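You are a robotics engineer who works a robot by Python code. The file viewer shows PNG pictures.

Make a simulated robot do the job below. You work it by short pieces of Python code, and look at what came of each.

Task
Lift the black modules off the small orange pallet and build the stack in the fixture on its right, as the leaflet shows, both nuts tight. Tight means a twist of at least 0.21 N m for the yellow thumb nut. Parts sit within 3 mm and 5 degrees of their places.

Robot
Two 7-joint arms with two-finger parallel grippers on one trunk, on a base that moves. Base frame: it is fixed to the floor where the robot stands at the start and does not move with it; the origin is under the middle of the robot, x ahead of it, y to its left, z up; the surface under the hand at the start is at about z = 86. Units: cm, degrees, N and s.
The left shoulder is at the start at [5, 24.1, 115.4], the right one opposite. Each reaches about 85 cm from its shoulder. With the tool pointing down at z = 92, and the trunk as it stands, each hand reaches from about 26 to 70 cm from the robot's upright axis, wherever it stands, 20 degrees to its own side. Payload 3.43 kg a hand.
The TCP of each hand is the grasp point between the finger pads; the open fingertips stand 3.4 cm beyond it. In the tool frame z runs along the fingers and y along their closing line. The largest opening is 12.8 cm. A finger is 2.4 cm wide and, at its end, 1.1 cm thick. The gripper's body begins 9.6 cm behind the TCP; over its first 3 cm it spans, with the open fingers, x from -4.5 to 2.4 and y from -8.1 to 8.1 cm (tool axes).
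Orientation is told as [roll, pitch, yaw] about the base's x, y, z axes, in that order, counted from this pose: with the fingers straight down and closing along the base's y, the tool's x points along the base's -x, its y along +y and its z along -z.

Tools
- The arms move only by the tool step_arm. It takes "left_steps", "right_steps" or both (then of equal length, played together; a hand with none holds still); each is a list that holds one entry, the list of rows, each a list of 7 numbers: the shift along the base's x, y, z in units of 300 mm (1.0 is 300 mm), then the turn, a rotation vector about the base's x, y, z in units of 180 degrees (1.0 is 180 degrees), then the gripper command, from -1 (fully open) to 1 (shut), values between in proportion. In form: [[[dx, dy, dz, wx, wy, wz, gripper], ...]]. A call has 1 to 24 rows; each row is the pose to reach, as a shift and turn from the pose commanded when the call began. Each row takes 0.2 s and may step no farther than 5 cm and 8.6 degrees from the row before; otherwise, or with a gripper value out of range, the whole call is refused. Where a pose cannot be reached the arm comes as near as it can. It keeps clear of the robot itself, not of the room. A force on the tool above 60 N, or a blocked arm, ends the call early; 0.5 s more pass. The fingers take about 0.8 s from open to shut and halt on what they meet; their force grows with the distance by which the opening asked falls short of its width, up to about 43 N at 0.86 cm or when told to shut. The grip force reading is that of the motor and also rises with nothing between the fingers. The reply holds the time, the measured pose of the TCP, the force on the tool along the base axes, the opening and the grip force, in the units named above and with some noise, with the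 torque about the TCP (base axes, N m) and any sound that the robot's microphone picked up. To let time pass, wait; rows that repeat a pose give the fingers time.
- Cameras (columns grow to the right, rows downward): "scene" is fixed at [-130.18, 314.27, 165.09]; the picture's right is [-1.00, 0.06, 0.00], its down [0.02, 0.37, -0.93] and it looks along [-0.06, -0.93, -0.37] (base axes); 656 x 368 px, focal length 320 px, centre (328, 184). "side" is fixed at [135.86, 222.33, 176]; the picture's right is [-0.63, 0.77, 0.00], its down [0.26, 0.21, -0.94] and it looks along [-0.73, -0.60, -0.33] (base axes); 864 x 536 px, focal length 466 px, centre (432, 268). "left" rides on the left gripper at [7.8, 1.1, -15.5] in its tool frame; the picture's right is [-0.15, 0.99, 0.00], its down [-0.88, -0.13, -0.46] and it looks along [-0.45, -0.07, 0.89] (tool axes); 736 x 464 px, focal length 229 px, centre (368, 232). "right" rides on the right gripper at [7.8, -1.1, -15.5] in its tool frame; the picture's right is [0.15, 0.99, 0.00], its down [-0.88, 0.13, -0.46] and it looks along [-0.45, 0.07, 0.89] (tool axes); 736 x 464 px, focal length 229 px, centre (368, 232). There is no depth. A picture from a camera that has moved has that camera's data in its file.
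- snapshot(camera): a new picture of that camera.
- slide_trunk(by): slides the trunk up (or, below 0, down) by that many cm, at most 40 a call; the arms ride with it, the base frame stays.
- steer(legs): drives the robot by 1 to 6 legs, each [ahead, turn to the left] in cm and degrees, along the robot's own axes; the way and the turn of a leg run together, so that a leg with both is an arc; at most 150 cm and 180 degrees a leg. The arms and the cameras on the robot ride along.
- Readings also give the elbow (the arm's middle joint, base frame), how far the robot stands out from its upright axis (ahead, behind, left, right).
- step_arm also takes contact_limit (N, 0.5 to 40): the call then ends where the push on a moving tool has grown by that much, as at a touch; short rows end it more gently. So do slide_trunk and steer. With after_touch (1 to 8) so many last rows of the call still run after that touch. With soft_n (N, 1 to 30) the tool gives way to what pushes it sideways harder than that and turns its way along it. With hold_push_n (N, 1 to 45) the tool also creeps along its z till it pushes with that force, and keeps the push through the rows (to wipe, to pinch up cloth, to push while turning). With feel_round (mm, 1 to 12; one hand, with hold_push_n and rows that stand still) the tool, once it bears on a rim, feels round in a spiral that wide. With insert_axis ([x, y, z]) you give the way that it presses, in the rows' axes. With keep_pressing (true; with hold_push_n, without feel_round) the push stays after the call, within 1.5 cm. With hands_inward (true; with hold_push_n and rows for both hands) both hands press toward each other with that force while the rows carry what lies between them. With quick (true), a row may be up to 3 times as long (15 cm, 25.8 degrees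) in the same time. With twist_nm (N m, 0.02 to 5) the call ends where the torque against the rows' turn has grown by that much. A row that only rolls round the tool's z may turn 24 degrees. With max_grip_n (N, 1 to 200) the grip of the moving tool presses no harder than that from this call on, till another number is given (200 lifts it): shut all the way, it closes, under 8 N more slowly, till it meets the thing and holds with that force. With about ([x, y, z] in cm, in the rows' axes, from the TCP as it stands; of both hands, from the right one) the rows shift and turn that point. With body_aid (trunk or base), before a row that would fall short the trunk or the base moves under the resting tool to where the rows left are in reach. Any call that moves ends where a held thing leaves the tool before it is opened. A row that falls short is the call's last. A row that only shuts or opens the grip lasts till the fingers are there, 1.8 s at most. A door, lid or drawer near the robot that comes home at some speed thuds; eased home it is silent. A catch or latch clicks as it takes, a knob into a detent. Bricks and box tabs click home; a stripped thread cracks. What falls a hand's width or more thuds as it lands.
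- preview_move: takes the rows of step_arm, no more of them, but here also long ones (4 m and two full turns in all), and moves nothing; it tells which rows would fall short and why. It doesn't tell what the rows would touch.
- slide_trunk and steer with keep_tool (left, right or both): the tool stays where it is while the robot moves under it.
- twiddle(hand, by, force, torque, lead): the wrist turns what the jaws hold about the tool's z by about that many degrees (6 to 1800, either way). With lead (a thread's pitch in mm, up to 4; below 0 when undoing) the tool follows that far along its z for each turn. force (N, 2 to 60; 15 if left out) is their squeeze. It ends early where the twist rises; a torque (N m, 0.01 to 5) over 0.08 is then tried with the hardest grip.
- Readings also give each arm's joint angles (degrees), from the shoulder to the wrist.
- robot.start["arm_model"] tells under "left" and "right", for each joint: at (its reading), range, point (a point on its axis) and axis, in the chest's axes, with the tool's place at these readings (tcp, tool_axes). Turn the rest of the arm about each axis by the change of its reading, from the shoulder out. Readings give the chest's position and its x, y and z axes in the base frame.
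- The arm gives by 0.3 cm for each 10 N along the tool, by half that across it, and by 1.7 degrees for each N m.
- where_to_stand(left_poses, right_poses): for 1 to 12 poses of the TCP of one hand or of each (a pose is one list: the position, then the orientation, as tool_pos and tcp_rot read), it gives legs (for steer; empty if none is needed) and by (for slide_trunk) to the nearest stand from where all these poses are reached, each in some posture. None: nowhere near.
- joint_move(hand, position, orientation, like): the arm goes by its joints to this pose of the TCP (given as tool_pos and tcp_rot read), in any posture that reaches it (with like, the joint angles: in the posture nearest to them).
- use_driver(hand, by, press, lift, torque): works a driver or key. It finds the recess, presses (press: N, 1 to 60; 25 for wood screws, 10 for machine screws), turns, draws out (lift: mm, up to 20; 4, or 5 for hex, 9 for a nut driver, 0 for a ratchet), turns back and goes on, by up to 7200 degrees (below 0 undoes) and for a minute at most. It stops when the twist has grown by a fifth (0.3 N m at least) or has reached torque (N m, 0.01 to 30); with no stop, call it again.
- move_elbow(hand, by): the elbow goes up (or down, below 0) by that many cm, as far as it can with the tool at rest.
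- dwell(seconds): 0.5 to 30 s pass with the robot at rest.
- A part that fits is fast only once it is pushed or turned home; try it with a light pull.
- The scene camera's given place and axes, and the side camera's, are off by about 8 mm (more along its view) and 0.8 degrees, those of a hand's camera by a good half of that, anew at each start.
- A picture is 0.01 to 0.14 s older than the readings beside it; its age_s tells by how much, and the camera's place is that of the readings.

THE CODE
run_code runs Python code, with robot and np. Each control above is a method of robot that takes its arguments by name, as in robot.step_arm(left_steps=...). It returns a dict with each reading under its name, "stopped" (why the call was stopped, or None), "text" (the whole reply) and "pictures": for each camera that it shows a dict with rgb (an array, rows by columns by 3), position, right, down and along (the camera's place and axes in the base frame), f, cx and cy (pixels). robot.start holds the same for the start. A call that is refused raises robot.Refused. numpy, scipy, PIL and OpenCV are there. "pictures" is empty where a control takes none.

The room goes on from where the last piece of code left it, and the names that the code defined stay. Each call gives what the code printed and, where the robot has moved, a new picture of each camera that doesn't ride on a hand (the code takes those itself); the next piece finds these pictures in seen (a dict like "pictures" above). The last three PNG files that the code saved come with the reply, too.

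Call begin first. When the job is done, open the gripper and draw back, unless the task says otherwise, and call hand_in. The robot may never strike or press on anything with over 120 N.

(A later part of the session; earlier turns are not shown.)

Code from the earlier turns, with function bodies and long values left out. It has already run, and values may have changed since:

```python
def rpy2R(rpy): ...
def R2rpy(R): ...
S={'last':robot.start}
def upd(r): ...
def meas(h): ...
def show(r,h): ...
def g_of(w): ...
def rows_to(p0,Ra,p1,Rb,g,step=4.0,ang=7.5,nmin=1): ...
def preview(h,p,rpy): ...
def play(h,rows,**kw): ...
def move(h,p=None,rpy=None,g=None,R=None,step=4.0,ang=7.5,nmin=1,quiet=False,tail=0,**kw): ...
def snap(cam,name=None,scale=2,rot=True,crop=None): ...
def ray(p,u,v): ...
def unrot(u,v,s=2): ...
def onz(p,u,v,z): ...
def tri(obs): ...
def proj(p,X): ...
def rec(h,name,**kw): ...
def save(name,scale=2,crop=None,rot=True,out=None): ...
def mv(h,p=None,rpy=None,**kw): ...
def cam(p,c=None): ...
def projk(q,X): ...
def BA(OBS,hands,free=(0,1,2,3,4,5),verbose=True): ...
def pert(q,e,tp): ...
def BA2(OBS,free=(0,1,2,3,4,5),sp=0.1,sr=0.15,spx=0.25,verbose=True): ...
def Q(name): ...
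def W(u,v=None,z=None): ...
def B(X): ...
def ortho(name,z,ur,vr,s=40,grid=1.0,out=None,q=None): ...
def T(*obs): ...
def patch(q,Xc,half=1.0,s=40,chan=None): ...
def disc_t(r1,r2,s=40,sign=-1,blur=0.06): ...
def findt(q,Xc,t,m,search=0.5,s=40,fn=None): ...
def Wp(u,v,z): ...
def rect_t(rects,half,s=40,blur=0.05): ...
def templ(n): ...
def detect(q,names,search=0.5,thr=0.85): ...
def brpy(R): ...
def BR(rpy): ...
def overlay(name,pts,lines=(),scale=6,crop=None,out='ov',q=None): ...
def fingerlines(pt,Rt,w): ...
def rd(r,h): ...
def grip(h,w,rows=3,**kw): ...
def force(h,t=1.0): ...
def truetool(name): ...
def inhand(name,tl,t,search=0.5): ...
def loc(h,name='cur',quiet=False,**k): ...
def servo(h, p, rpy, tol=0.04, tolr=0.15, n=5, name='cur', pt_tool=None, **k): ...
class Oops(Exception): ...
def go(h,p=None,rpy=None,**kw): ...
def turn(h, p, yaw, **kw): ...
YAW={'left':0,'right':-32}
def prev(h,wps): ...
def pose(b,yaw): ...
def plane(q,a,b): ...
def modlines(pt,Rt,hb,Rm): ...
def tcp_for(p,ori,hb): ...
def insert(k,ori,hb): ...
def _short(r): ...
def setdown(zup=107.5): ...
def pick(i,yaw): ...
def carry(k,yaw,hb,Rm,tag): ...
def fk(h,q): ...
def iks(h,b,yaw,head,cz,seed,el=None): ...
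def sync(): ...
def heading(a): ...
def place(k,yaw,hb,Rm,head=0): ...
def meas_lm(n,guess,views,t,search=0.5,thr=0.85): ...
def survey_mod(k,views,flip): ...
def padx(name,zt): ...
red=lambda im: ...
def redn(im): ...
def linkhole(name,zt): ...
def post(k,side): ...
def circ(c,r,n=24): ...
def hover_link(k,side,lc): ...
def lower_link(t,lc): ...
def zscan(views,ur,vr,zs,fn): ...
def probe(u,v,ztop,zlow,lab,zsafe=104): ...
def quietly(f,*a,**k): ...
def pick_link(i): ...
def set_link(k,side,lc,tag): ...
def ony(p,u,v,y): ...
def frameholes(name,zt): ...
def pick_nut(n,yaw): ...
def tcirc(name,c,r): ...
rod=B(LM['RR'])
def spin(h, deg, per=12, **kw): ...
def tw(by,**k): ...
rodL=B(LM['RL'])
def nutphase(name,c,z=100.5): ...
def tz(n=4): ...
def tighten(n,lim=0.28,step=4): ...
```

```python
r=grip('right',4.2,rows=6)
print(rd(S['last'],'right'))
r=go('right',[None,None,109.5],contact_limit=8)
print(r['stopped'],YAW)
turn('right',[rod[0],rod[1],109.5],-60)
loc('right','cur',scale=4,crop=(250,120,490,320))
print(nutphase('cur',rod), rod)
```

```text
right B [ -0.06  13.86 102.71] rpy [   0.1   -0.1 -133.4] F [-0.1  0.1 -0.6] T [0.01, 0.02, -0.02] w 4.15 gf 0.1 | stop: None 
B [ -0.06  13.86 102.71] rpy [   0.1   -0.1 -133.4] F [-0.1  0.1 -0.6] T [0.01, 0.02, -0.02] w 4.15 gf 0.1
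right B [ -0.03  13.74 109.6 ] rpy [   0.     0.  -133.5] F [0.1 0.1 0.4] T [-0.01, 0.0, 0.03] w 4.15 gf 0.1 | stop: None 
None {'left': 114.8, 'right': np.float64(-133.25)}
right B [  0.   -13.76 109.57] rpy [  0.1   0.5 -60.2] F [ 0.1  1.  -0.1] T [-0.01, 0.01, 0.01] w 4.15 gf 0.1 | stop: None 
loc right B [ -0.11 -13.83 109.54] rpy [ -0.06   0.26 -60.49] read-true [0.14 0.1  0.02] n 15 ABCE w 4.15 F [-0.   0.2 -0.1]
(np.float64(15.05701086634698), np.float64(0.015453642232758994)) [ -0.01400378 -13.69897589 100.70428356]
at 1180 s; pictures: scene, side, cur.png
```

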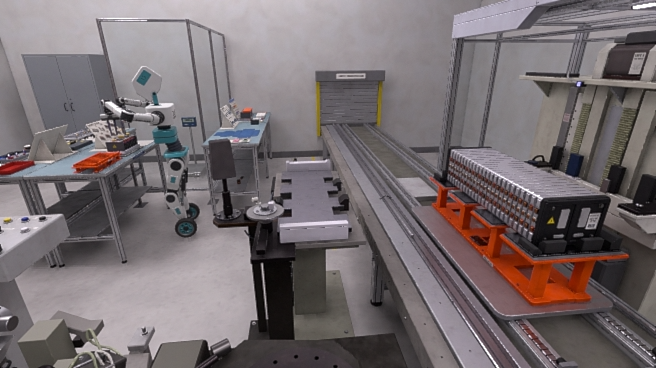

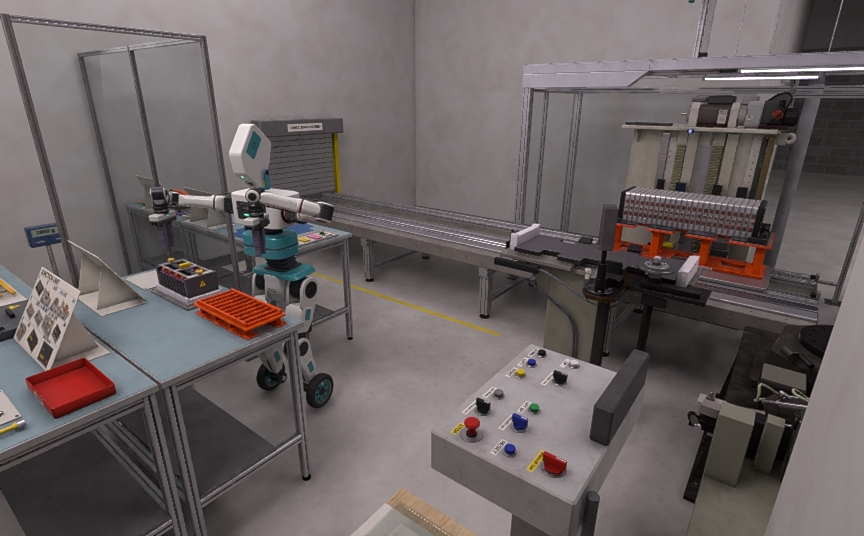

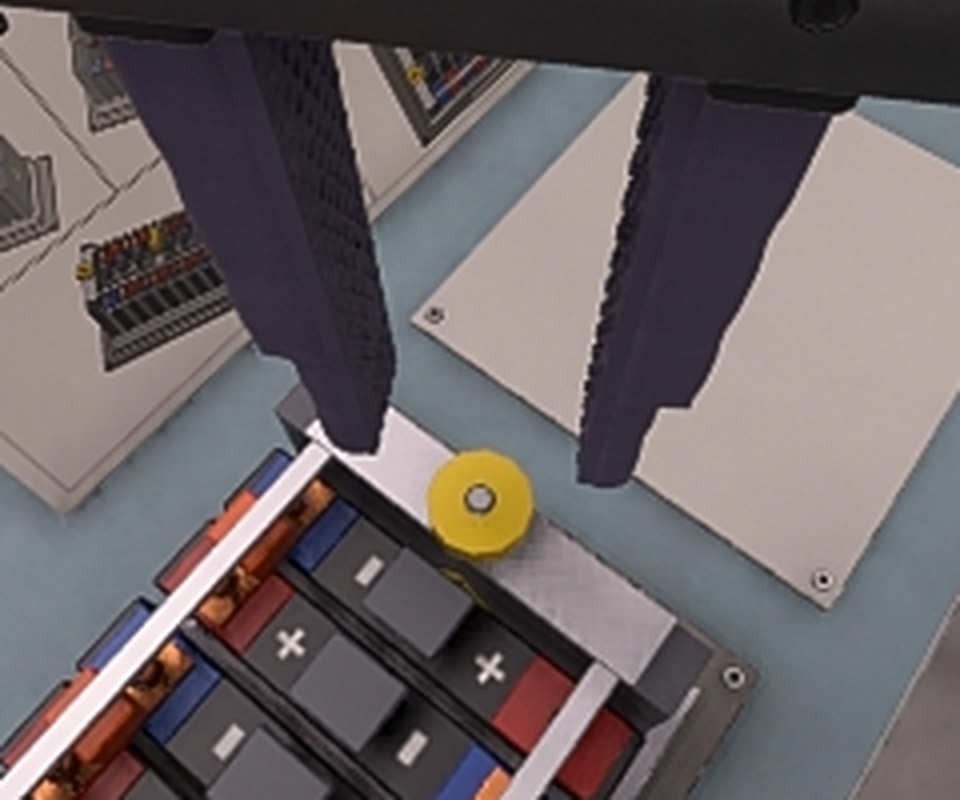

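```python
turn('right',[rod[0],rod[1],105.5],-45)
try: prev('right',[([rod[0],rod[1],102.7],[0,0,-45]),([rod[0],rod[1],102.7],[0,0,-100]),([rod[0],rod[1],102.7],[0,0,-160])])
except Exception as e: print(e)
servo('right',[rod[0],rod[1],105.5],[0,0,-45],tol=0.05,tolr=0.3,n=3)
r=go('right',[rod[0],rod[1],102.7],[0,0,-45],contact_limit=4)
loc('right','cur',scale=8,crop=(310,150,430,250))
```

```text
right B [  0.2  -13.7  105.54] rpy [ -0.2   0.3 -45.5] F [-0.4 -0.4  0. ] T [-0.01, 0.02, -0.02] w 4.15 gf 0.1 | stop: None 
5 every row is in reach
  servo 0 err [0.03 0.   0.07] ang [ 0.06  0.37 -0.42]
  servo 1 err [ 0.02  0.   -0.03] ang [ 0.06  0.31 -0.45]
  servo 2 err [ 0.02  0.1  -0.13] ang [ 0.05  0.29 -0.47]
  servo 3 err [-0.03  0.06  0.06] ang [ 0.06  0.33 -0.46]
right B [ -0.03 -13.59 102.67] rpy [ -0.3   0.3 -45.4] F [-0.5 -0.2 -0.8] T [0.02, 0.0, -0.01] w 4.15 gf 0.1 | stop: None 
loc right B [ -0.08 -13.67 102.66] rpy [ -0.21   0.29 -45.44] read-true [0.05 0.07 0.02] n 14 ABCE w 4.15 F [ 0.2 -0.1 -0.1]
at 1187 s; pictures: scene, side, cur.png
```

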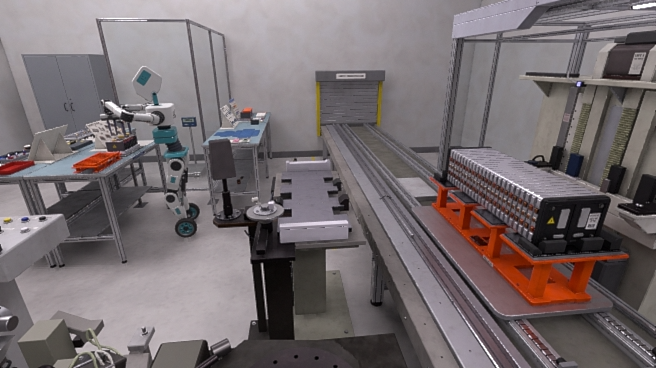

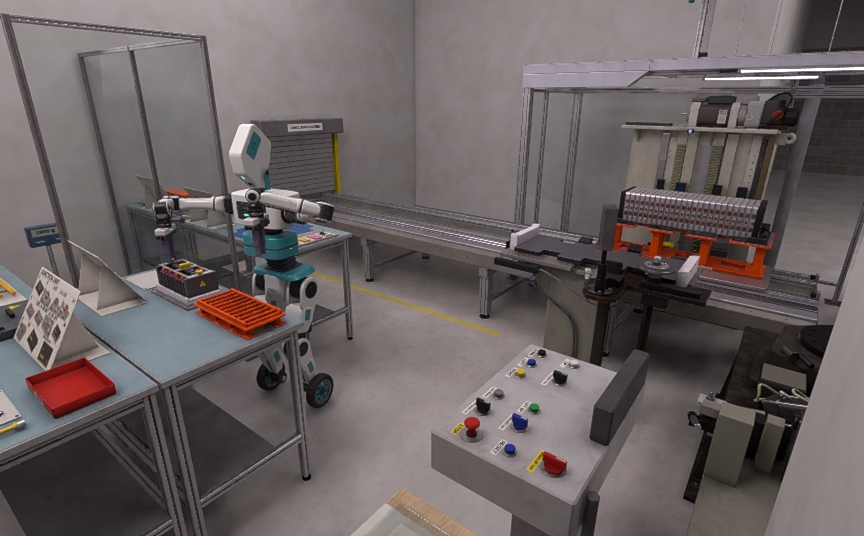

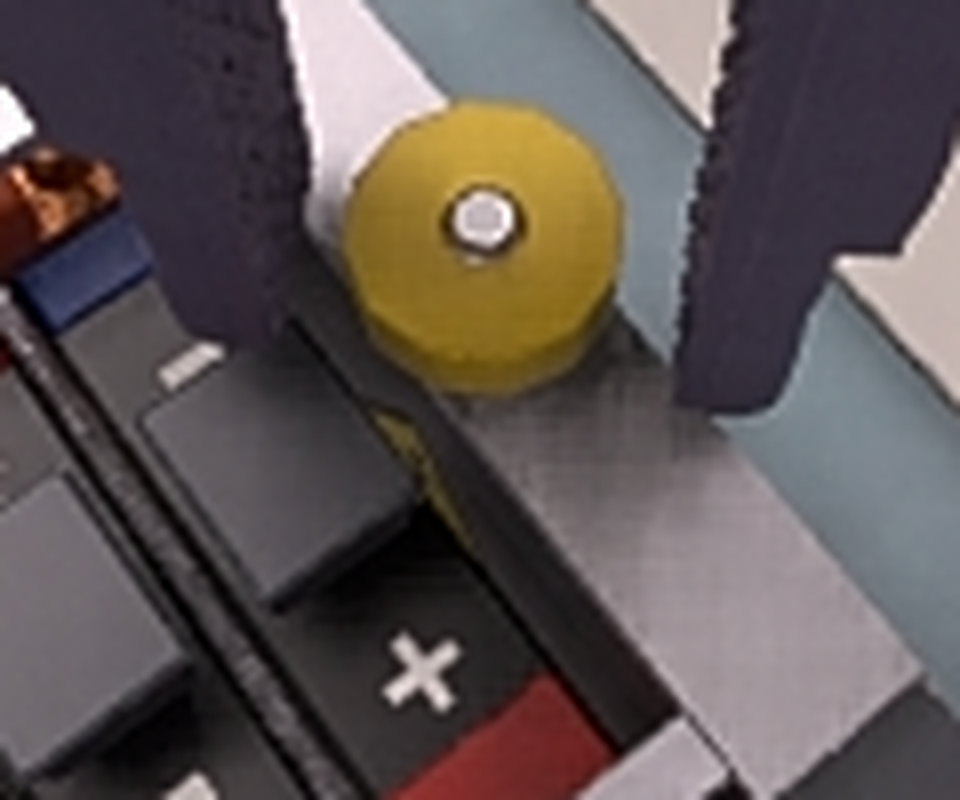

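```python
go('right',[rod[0]+0.05,rod[1]-0.02,102.7],[0,0,-45])
grip('right',3.2,rows=4)
grip('right',0,rows=7)
print(tz(2))
loc('right','a0',scale=8,crop=(310,150,430,250))
o=tighten(10,lim=0.30)
print(rd(S['last'],'right'))
loc('right','a1',scale=8,crop=(310,150,430,250))
```

```text
right B [  0.24 -13.59 102.72] rpy [ -0.3   0.3 -45.4] F [ 0.3  0.7 -0.3] T [0.02, 0.0, 0.01] w 4.15 gf 0.0 | stop: None 
right B [  0.24 -13.58 102.72] rpy [ -0.3   0.3 -45.4] F [ 0.  -0.2  0. ] T [-0.03, -0.03, 0.03] w 3.18 gf 0.0 | stop: None 
right B [  0.23 -13.6  102.72] rpy [ -0.1   0.2 -45.6] F [-0.3 -0.4  0. ] T [0.03, 0.07, -0.06] w 2.72 gf 43.2 | stop: None 
(-0.04, array([-0.4, -0.6, -0.1]))
loc right B [  0.01 -13.71 102.67] rpy [ -0.11   0.28 -45.53] read-true [0.22 0.11 0.05] n 14 ABCE w 2.72 F [-0.6 -0.8  0.3]
(-49.2, 0.08, 2.74, None)
(-53.0, 0.09, 2.69, None)
(-57.2, 0.13, 2.69, None)
(-61.1, 0.1, 2.69, None)
(-65.3, 0.04, 2.68, None)
(-69.2, 0.14, 2.68, None)
(-73.4, 0.12, 2.68, None)
(-77.0, 0.15, 2.68, None)
(-81.4, 0.15, 2.68, None)
(-85.2, 0.1, 2.68, None)
B [  0.01 -13.55 102.74] rpy [ -0.4   0.4 -85.2] F [-1.8  0.6 -2.7] T [0.03, 0.05, 0.1] w 2.68 gf 43.2
loc right B [  0.01 -13.76 102.67] rpy [ -0.41   0.38 -85.26] read-true [0.01 0.21 0.07] n 9 A w 2.68 F [-1.3  0.5 -3.2]
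at 1199 s; pictures: scene, side, a0.png, a1.png
```

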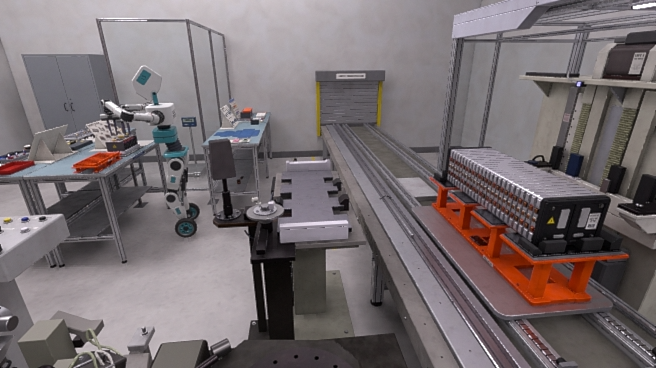

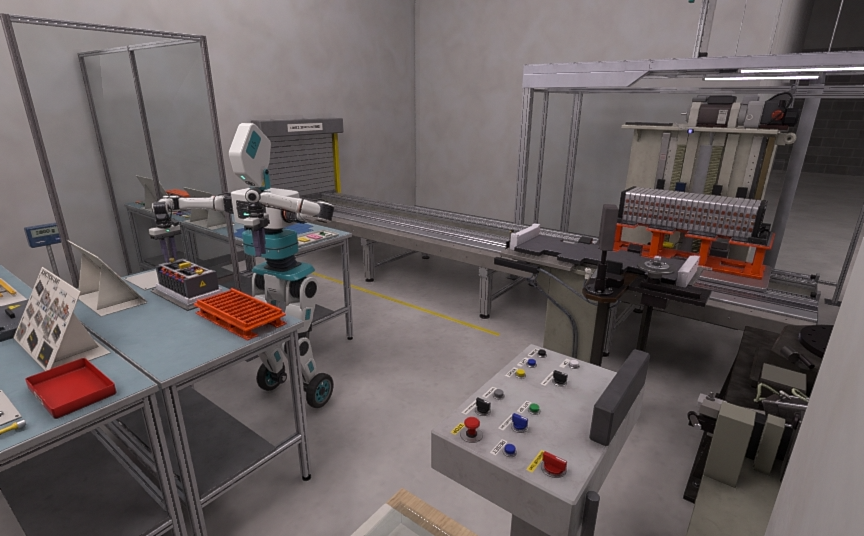

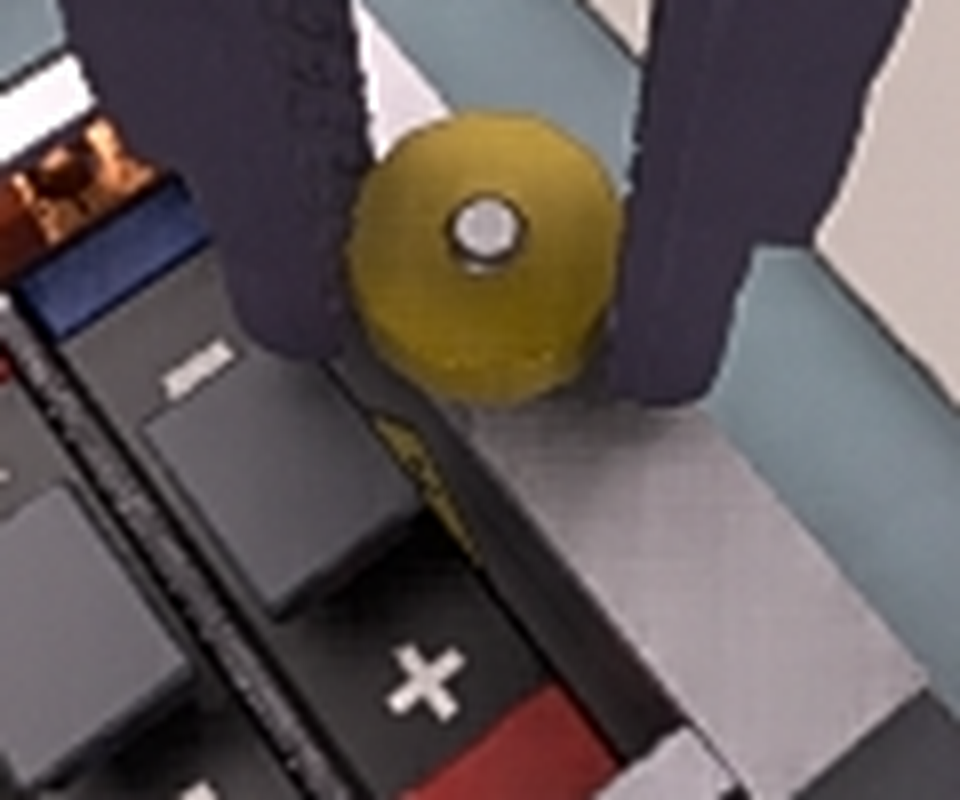

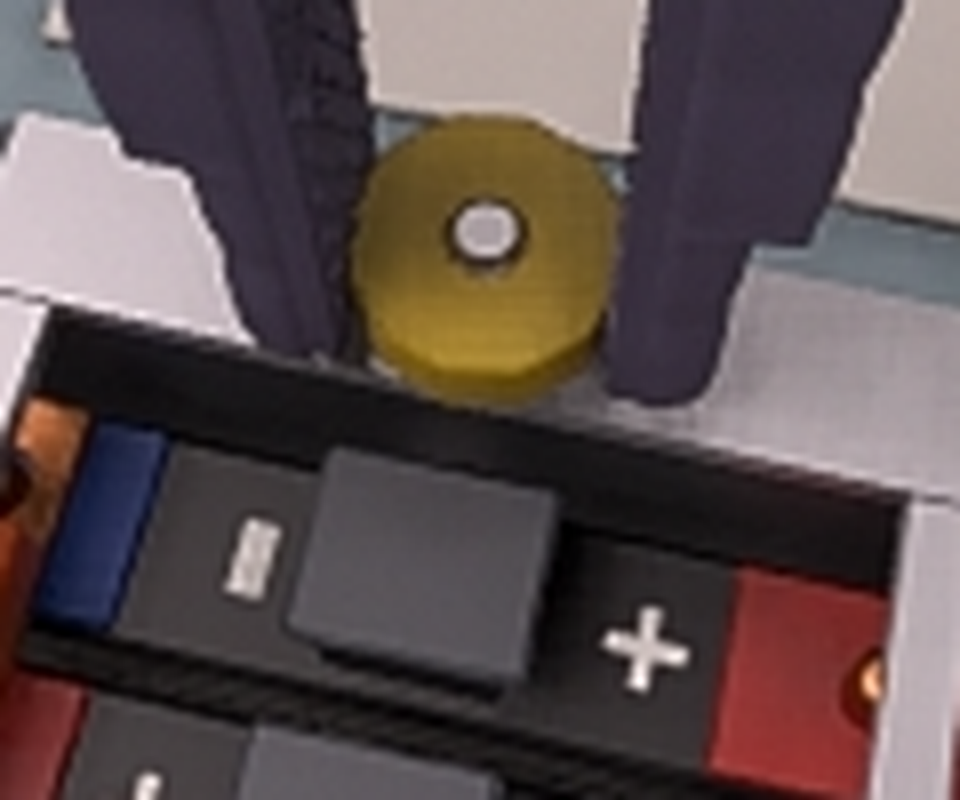

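```python
o=tighten(10,lim=0.30)
print(rd(S['last'],'right'))
loc('right','a1',scale=8,crop=(310,150,430,250))
```

```text
(-89.1, 0.17, 2.68, None)
(-92.9, 0.22, 2.68, None)
(-97.1, 0.19, 2.68, None)
(-101.0, 0.21, 2.68, None)
(-104.9, 0.27, 2.68, None)
(-108.8, 0.21, 2.68, None)
(-112.8, 0.25, 2.68, None)
(-117.0, 0.3, 2.68, None)
(-121.4, 0.18, 2.68, None)
(-125.2, 0.25, 2.68, None)
B [ -0.03 -13.56 102.74] rpy [  -0.3    0.2 -125.2] F [ 0.1  1.1 -2.1] T [-0.07, 0.02, 0.25] w 2.68 gf 43.0
loc right B [ -0.02 -13.78 102.68] rpy [  -0.27    0.21 -125.44] read-true [-0.01  0.22  0.06] n 10 CD w 2.68 F [-0.8  0.8 -2.2]
at 1207 s; pictures: scene, side, a1.png
```

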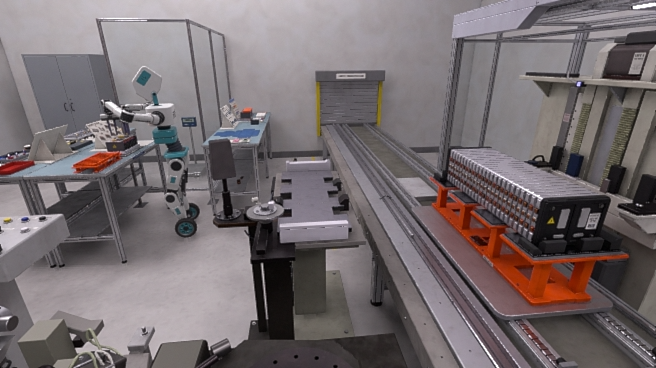

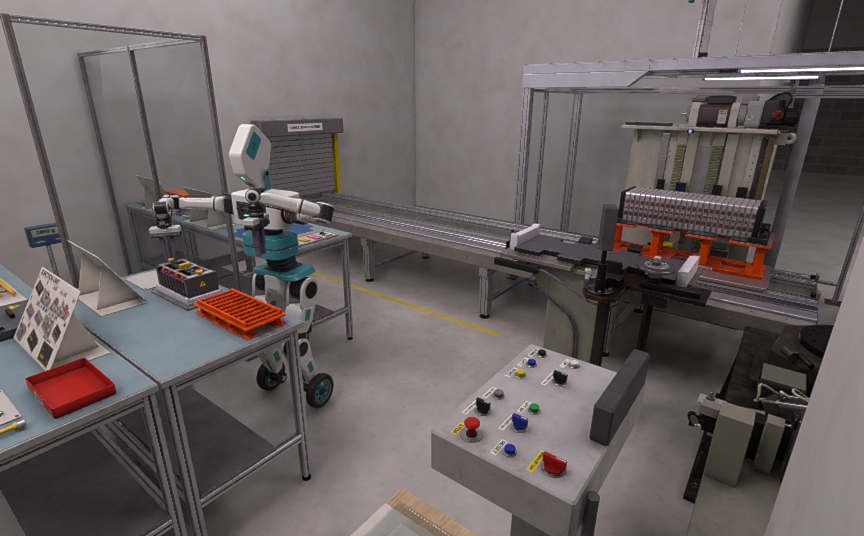

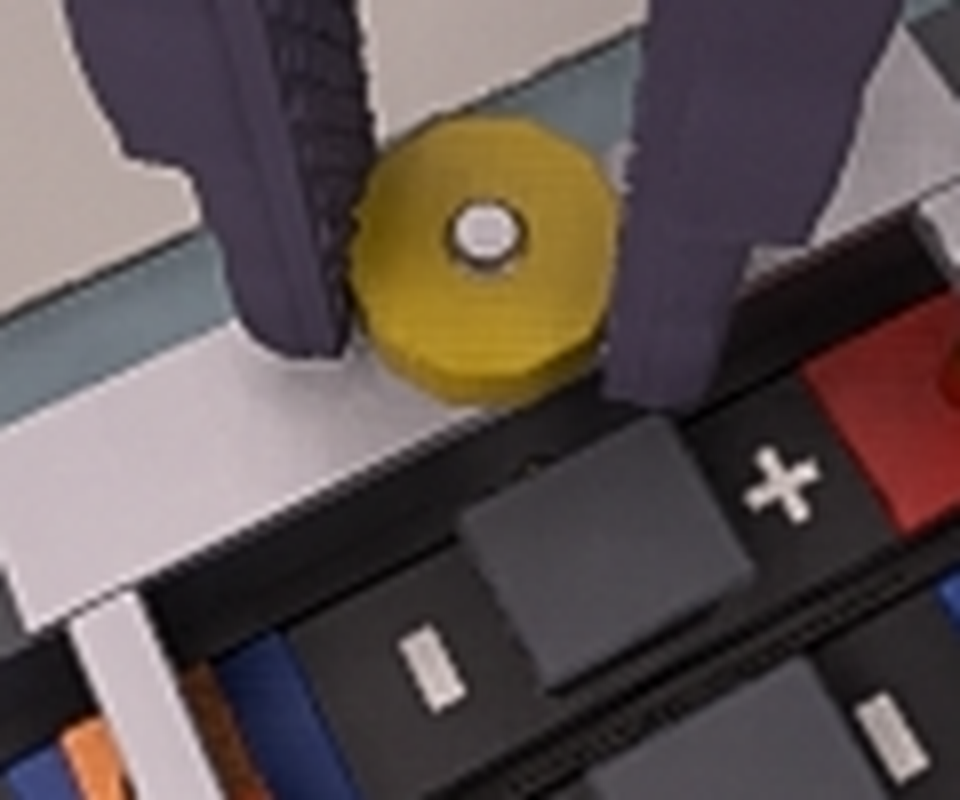

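```python
o=tighten(5,lim=0.30)
print(rd(S['last'],'right'))
loc('right','a1',scale=8,crop=(310,150,430,250))
```

```text
(-128.8, 0.29, 2.68, None)
(-133.0, 0.28, 2.68, None)
(-136.8, 0.34, 2.68, None)
(-140.8, 0.3, 2.68, None)
B [  0.04 -13.8  102.68] rpy [  -0.3    0.2 -140.8] F [-4.8  1.3 -0.1] T [0.03, -0.02, 0.3] w 2.68 gf 43.1
loc right B [ -0.05 -13.78 102.66] rpy [  -0.3     0.28 -141.16] read-true [ 0.1  -0.02  0.02] n 13 ACDF w 2.68 F [-3.1  2.4  0.1]
at 1210 s; pictures: scene, side, a1.png
```

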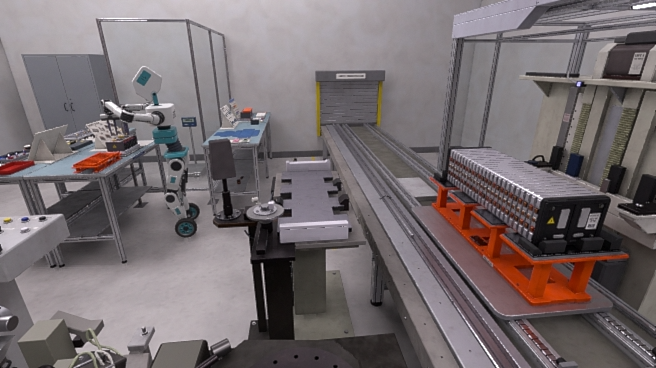

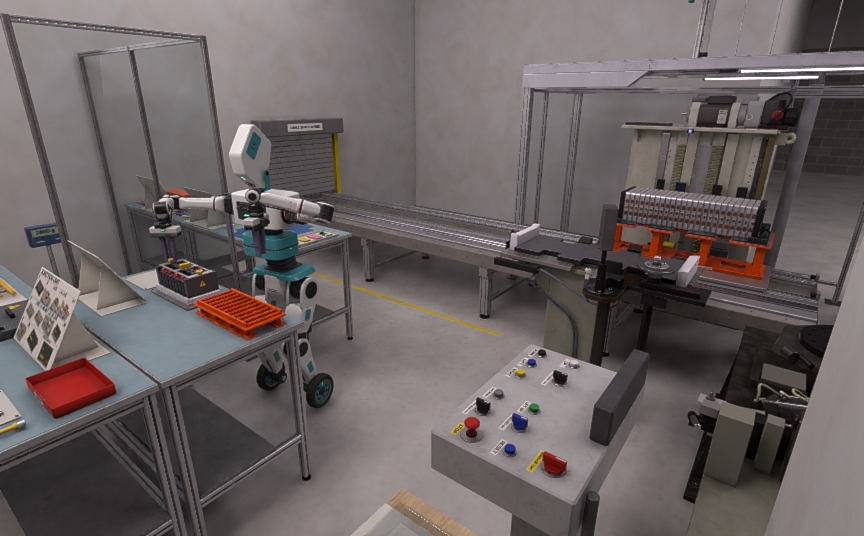

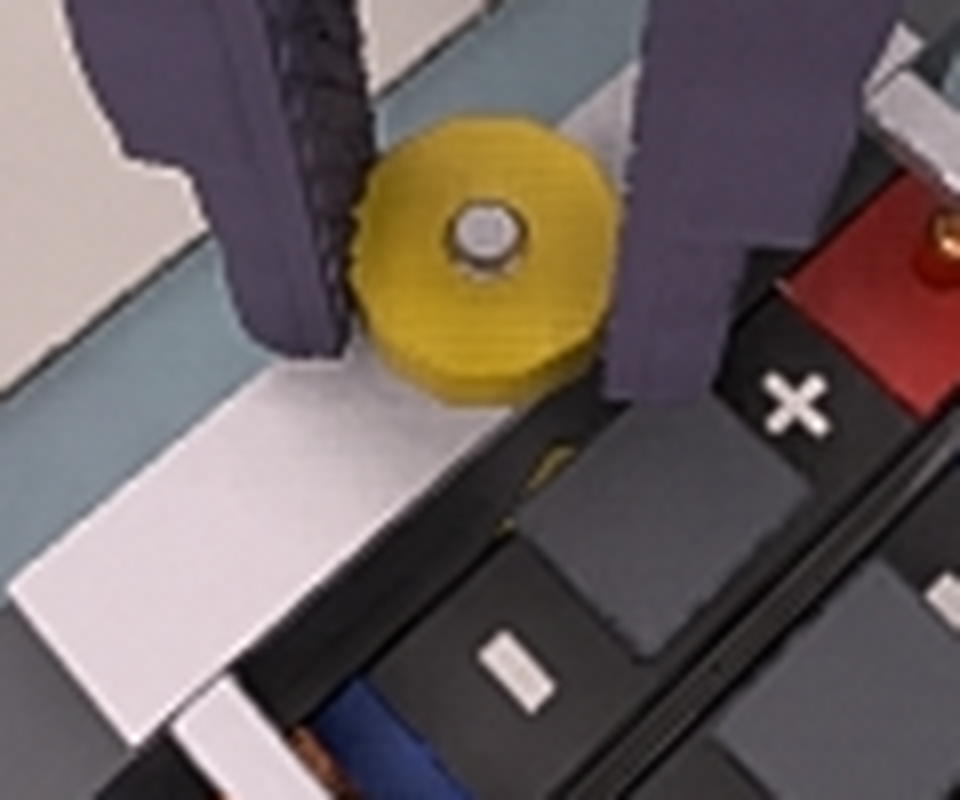

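```python
grip('right',4.2,rows=6)
r=go('right',[None,None,109.5],contact_limit=8)
assert not r['stopped']
turn('right',[rodL[0],rodL[1],109.5],-90)
loc('right','cur',scale=4,crop=(250,120,490,320))
ph=nutphase('cur',rodL); print(ph)
```

```text
right B [  0.31 -13.69 102.71] rpy [  -0.2    0.2 -141.6] F [-0.6  0.5 -0.6] T [-0.04, 0.03, -0.02] w 4.14 gf 0.1 | stop: None 
right B [  0.18 -13.72 109.72] rpy [  -0.2    0.2 -141.6] F [ 0.8  1.  -0.3] T [0.01, 0.01, 0.02] w 4.14 gf 0.1 | stop: None 
right B [  0.25  13.9  109.57] rpy [  0.   -0.1 -90.8] F [-0.2  0.2  0.5] T [-0.02, 0.02, -0.02] w 4.14 gf 0.1 | stop: None 
loc right B [  0.28  13.88 109.62] rpy [  0.2   -0.16 -90.77] read-true [-0.08  0.07 -0.06] n 9 GH w 4.14 F [ 0.1 -0.   0. ]
(np.float64(14.724870605057378), np.float64(0.021278685289906327))
at 1218 s; pictures: scene, side, cur.png
```

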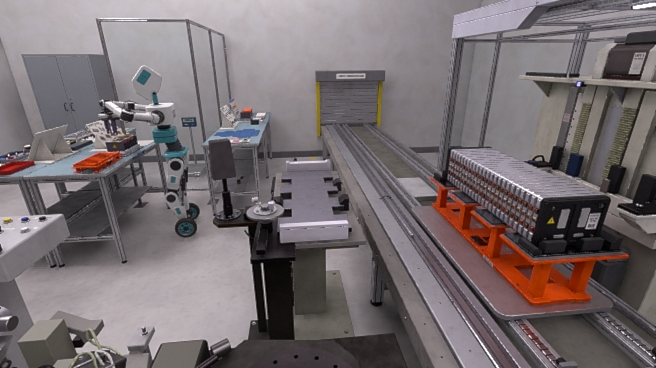

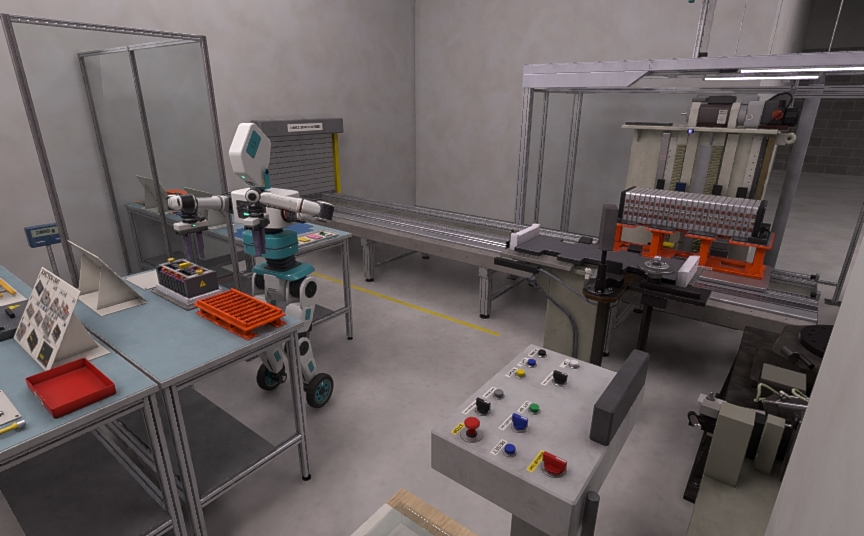

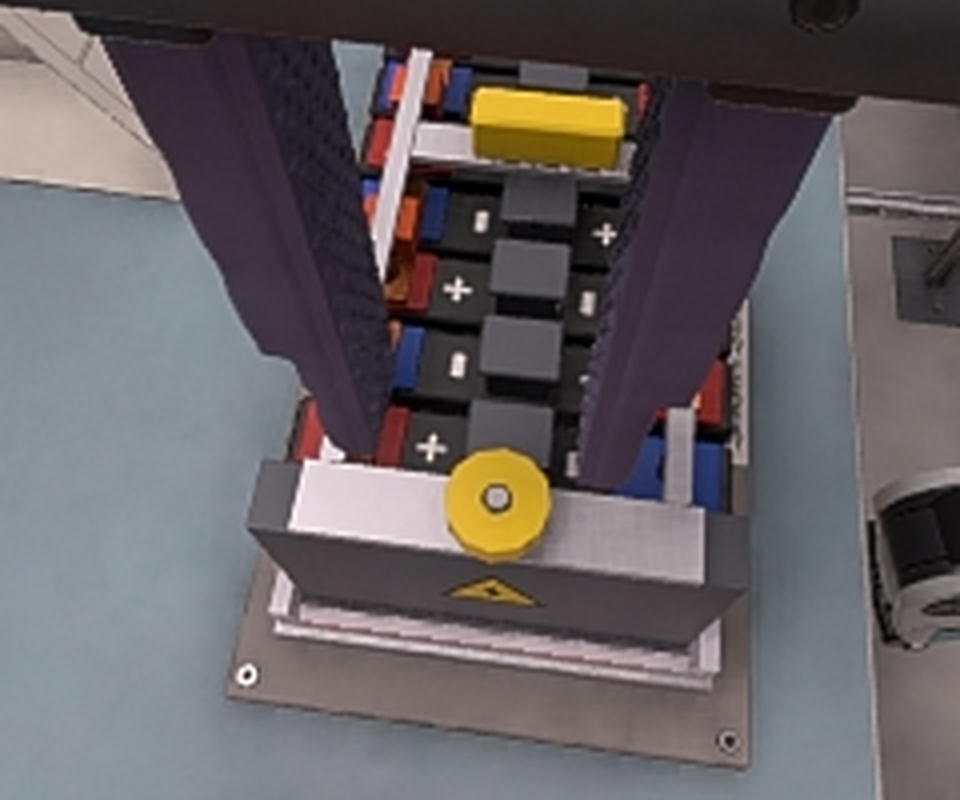

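```python
turn('right',[rodL[0],rodL[1],105.5],-75)
servo('right',[rodL[0],rodL[1],105.5],[0,0,-75],tol=0.08,tolr=0.6,n=2)
r=go('right',[rodL[0],rodL[1],102.7],[0,0,-75],contact_limit=4)
assert not r['stopped']
loc('right','a0',scale=8,crop=(310,150,430,250))
grip('right',3.2,rows=4)
grip('right',0,rows=7)
print(tz(2))
loc('right','a0',scale=8,crop=(310,150,430,250))
o=tighten(3,lim=0.27,step=2)
loc('right','a1',scale=8,crop=(310,150,430,250))
```

```text
right B [ -0.04  13.63 105.52] rpy [  0.2  -0.1 -75.9] F [ 0.6 -0.4  0.4] T [0.04, 0.0, 0.01] w 4.14 gf 0.1 | stop: None 
  servo 0 err [-0.03 -0.1   0.01] ang [-0.06 -0.13 -1.08]
  servo 1 err [-0.02  0.   -0.  ] ang [-0.04 -0.14 -1.12]
  servo 2 err [-0.01 -0.01  0.  ] ang [-0.03 -0.14 -1.15]
right B [ -0.04  13.7  102.7 ] rpy [  0.1  -0.2 -76. ] F [ 0.1  0.5 -0.6] T [-0.01, 0.01, 0.0] w 4.14 gf 0.0 | stop: None 
loc right B [  0.07  13.74 102.71] rpy [  0.12  -0.04 -76.1 ] read-true [-0.11 -0.03  0.03] n 6 GH w 4.14 F [-0.  -0.3  0.3]
right B [ -0.03  13.7  102.74] rpy [  0.1  -0.1 -75.9] F [ 0.1 -0.1  0.1] T [-0.03, 0.02, 0.02] w 3.15 gf 0.1 | stop: None 
right B [ -0.08  13.69 102.74] rpy [  0.    0.  -75.9] F [-1.2 -0.5 -0.1] T [-0.01, -0.01, 0.02] w 2.74 gf 43.2 | stop: None 
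(0.04, array([-1.8, -0.4,  0.1]))
loc right B [  0.04  13.72 102.71] rpy [ -0.02  -0.03 -75.76] read-true [-0.13 -0.03  0.03] n 6 GH w 2.74 F [-1.8 -0.2 -0.4]
(-77.1, 0.31, 2.74, None)
(-79.1, 0.33, 2.74, None)
loc right B [  0.03  13.73 102.72] rpy [  0.01  -0.09 -79.46] read-true [-0.11 -0.03  0.02] n 5 GH w 2.74 F [-0.8 -2.8  0.6]
at 1229 s; pictures: scene, side, a0.png, a1.png
```

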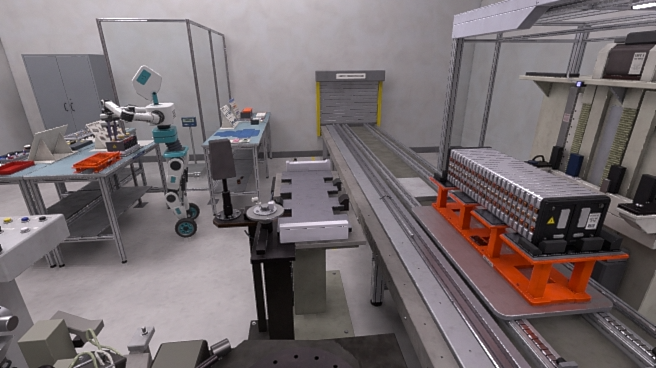

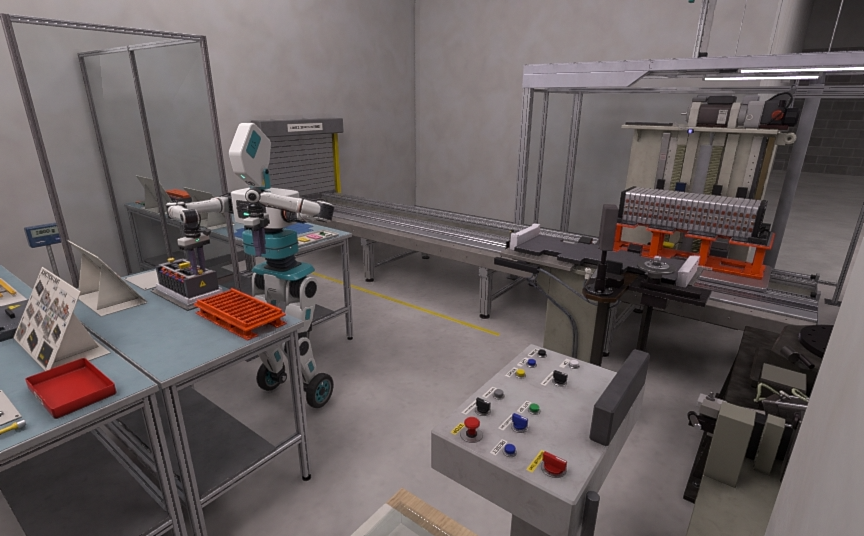

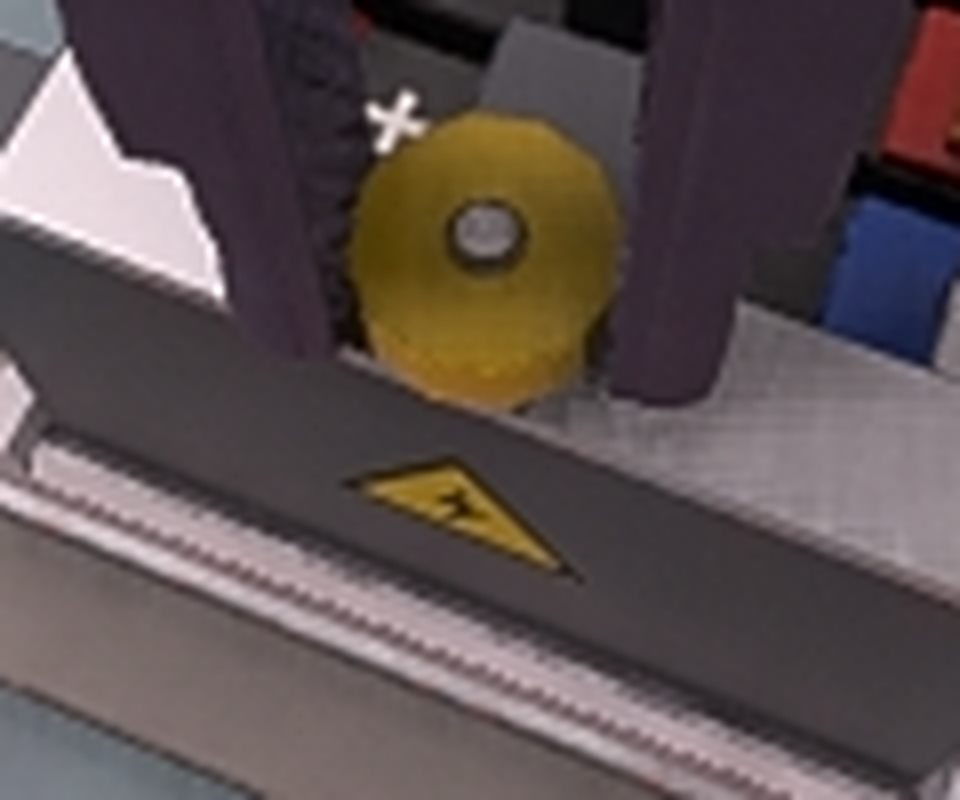

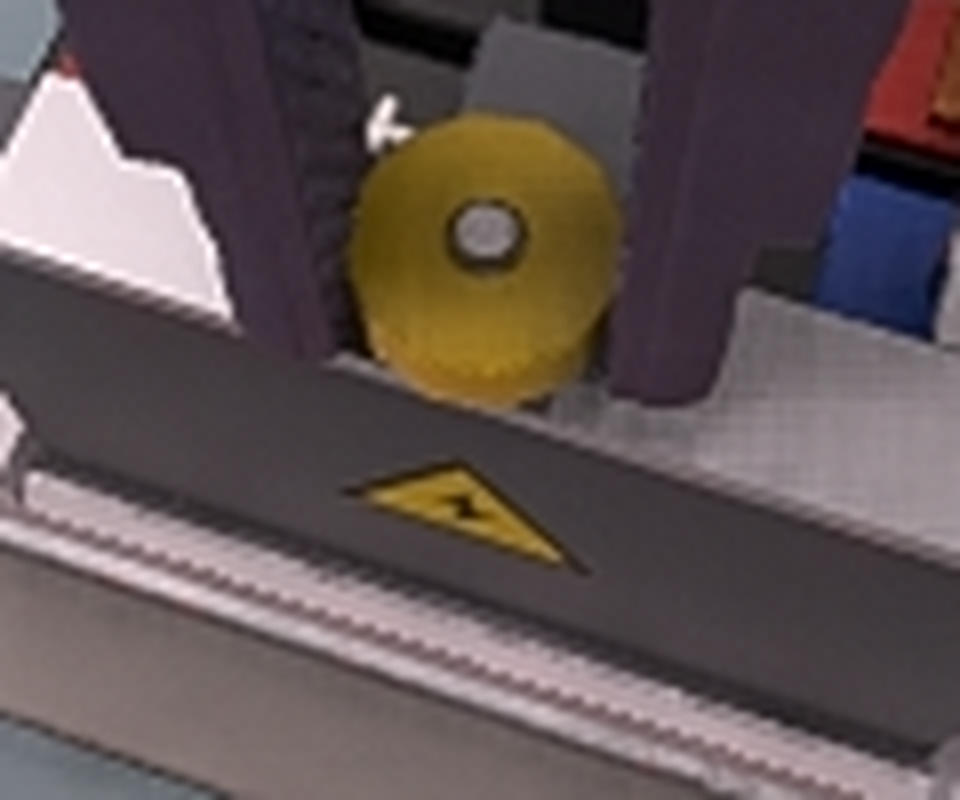

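```python
grip('right',4.4,rows=6)
r=go('right',[None,None,110],contact_limit=8)
assert not r['stopped']
turn('right',[-4,0,113],0,w=12.0)
loc('right','final1',scale=2)
print(S['last']['text'])
```

```text
right B [ -0.08  13.69 102.74] rpy [  0.   -0.1 -79.9] F [-0.1 -0.5  0. ] T [-0.02, -0.03, 0.04] w 4.34 gf 0.0 | stop: None 
right B [  0.08  13.73 109.95] rpy [  0.   0. -80.] F [-0.9  0.  -0.4] T [-0.02, 0.0, 0.0] w 4.34 gf 0.0 | stop: None 
right B [ -3.9    0.18 112.79] rpy [ 0.1  0.2 -0.6] F [ 0.   0.8 -0.6] T [-0.05, -0.01, 0.0] w 11.98 gf 0.0 | stop: None 
loc right B [ -4.06   0.1  112.87] rpy [-0.06  0.14 -0.86] read-true [ 0.19  0.07 -0.08] n 15 ABEG w 11.98 F [ 0. -0. -0.]
time_s: 1237.6
left_tool_pos: [30.41, 36.31, 113.19]
left_tcp_rot: [-0.1, 0.1, 116.7]
left_wrist_force: [-1.1, -1.0, 0.1]
left_mean force: [0.28, 0.06, -0.45]
left_ft_torque: [0.01, 0.0, 0.01]
left_grip_width: 2.62
left_grip_force: 0.1
left_joint angles: [113.8, 62.8, -88.8, 114.4, -70.5, 105.5, -21.7]
left_elbow: [7.67, 53.86, 127.92]
right_tool_pos: [43.95, -3.69, 112.79]
right_tcp_rot: [0.0, 0.3, 1.1]
right_wrist_force: [0.5, -0.2, -0.7]
right_mean force: [0.01, 0.0, -0.03]
right_ft_torque: [-0.02, 0.02, 0.02]
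right_grip_width: 11.98
right_grip_force: 0.1
right_joint angles: [106.7, 35.0, -83.4, 102.3, -72.6, 102.6, -98.2]
right_elbow: [38.46, -32.36, 129.49]
trunk travel left (down, up): [-38.6, 1.5]
robot x, y, heading: [0.14, 0.03, 12.6]
stands out: [46.8, 28.0, 57.0, 46.4]
chest position: [-0.12, 0.16, 121.57]
chest axes: [[0.9748, 0.2229, 0.0], [-0.2229, 0.9748, -0.0001], [0.0, 0.0001, 1.0]]
at 1238 s; pictures: scene, side, final1.png
```

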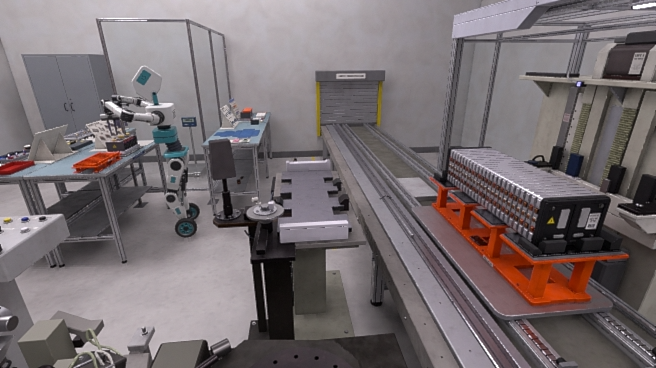

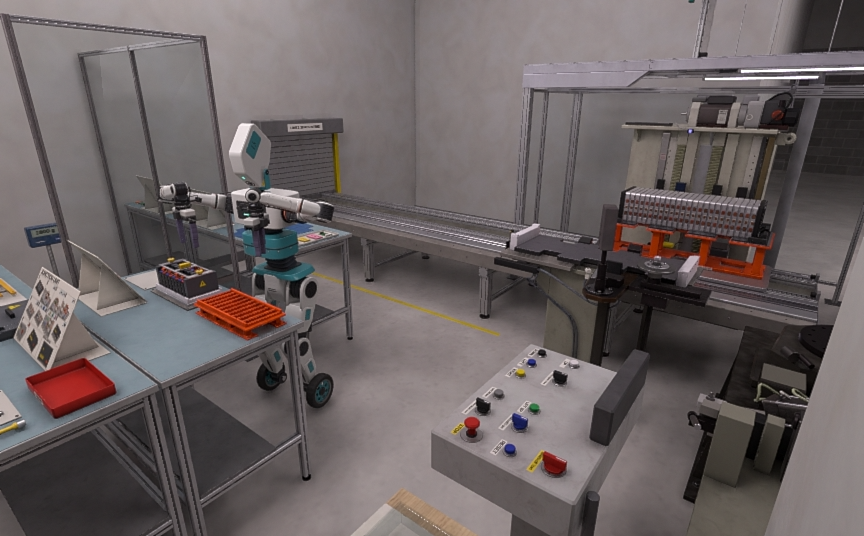

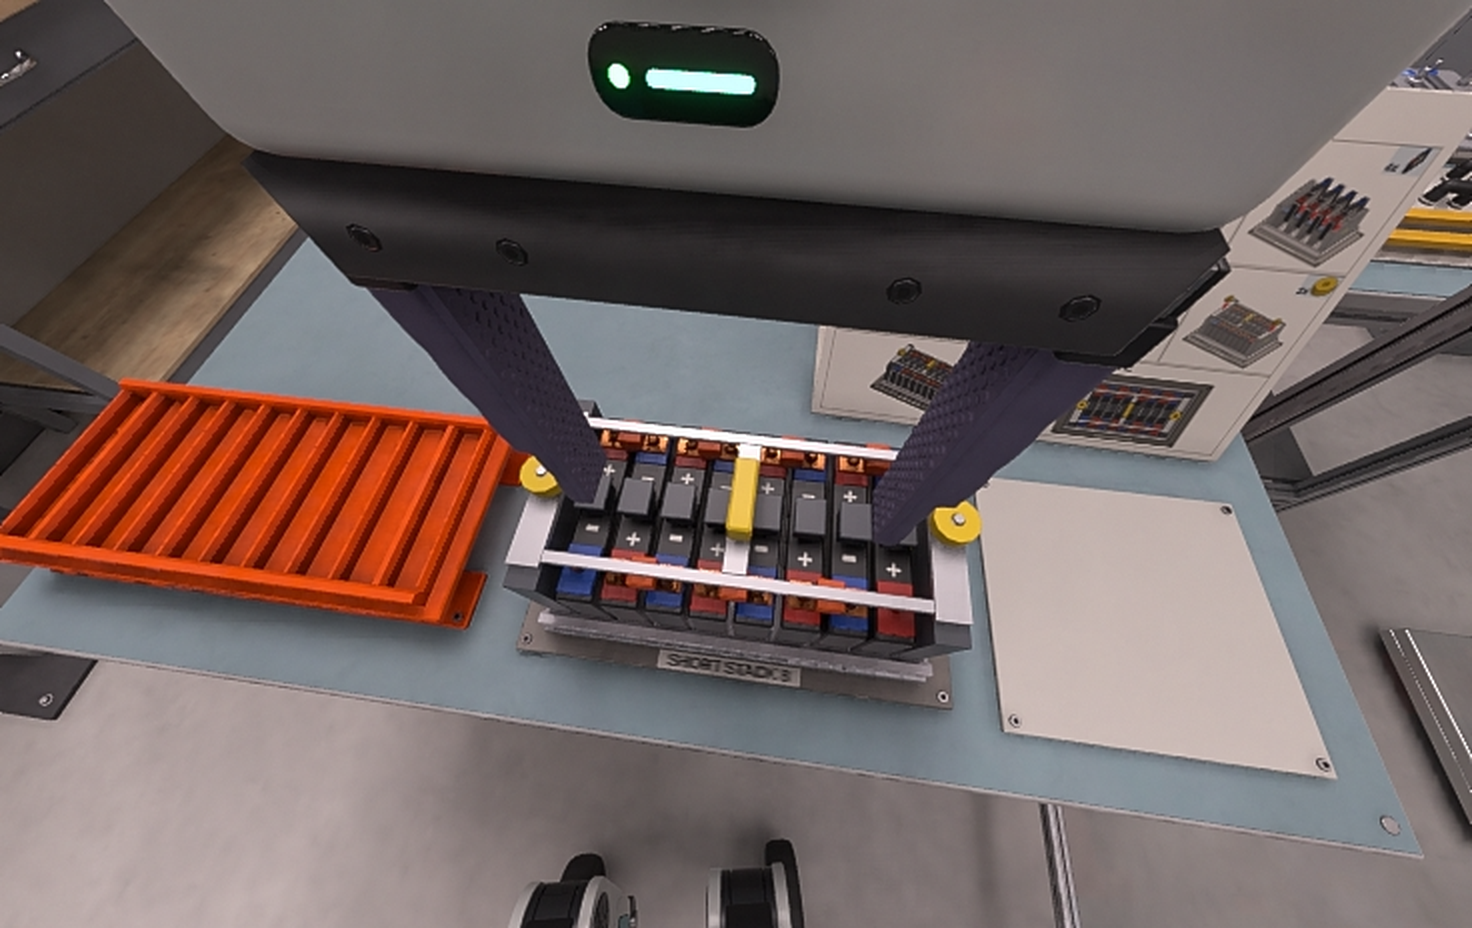

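```python
loc('right','final_close',scale=5,crop=(240,180,620,350))
go('right',[-14,-18,117],[0,0,0],w=12.6)
go('left',w=12.6,nmin=6)
upd(robot.dwell(seconds=2))
loc('right','final2',scale=2)
print(S['last']['text'])
```

```text
loc right B [ -4.06   0.11 112.88] rpy [-0.04  0.12 -0.88] read-true [ 0.19  0.07 -0.09] n 15 ABEG w 11.98 F [ 0.2 -0.1  0. ]
right B [-13.97 -18.11 117.34] rpy [ 0.  0. -1.] F [1.1 0.2 0.5] T [0.01, 0.04, 0.03] w 12.60 gf 0.1 | stop: None 
left B [-16.04  40.61 113.18] rpy [ -0.1   0.1 114.7] F [-0.2 -0.  -0.1] T [0.03, -0.01, -0.03] w 12.59 gf 0.0 | stop: None 
loc right B [-14.12 -18.1  117.16] rpy [ 0.01  0.19 -0.83] read-true [0.17 0.02 0.16] n 9 ABEG w 12.6 F [ 0.1  0.  -0.3]
time_s: 1245.1
left_tool_pos: [30.41, 36.31, 113.18]
left_tcp_rot: [-0.1, 0.1, 116.7]
left_wrist_force: [-0.9, 0.0, 0.4]
left_mean force: [-0.25, 0.13, -0.07]
left_ft_torque: [0.0, 0.0, 0.01]
left_grip_width: 12.59
left_grip_force: 0.0
left_joint angles: [113.8, 62.8, -88.8, 114.3, -70.5, 105.6, -21.8]
left_elbow: [7.67, 53.86, 127.92]
right_tool_pos: [34.5, -22.28, 117.32]
right_tcp_rot: [0.0, 0.2, 1.2]
right_wrist_force: [0.5, 0.7, 0.6]
right_mean force: [0.14, 0.04, -0.31]
right_ft_torque: [-0.02, 0.02, -0.01]
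right_grip_width: 12.6
right_grip_force: 0.0
right_joint angles: [114.0, 70.7, -73.1, 126.3, -57.5, 115.5, -103.8]
right_elbow: [26.8, -47.74, 126.75]
trunk travel left (down, up): [-38.6, 1.5]
robot x, y, heading: [0.14, 0.03, 12.6]
stands out: [45.9, 28.0, 57.0, 59.3]
chest position: [-0.12, 0.15, 121.54]
chest axes: [[0.9748, 0.2229, 0.0], [-0.2229, 0.9748, 0.0], [0.0, 0.0, 1.0]]
at 1245 s; pictures: scene, side, final_close.png, final2.png
```

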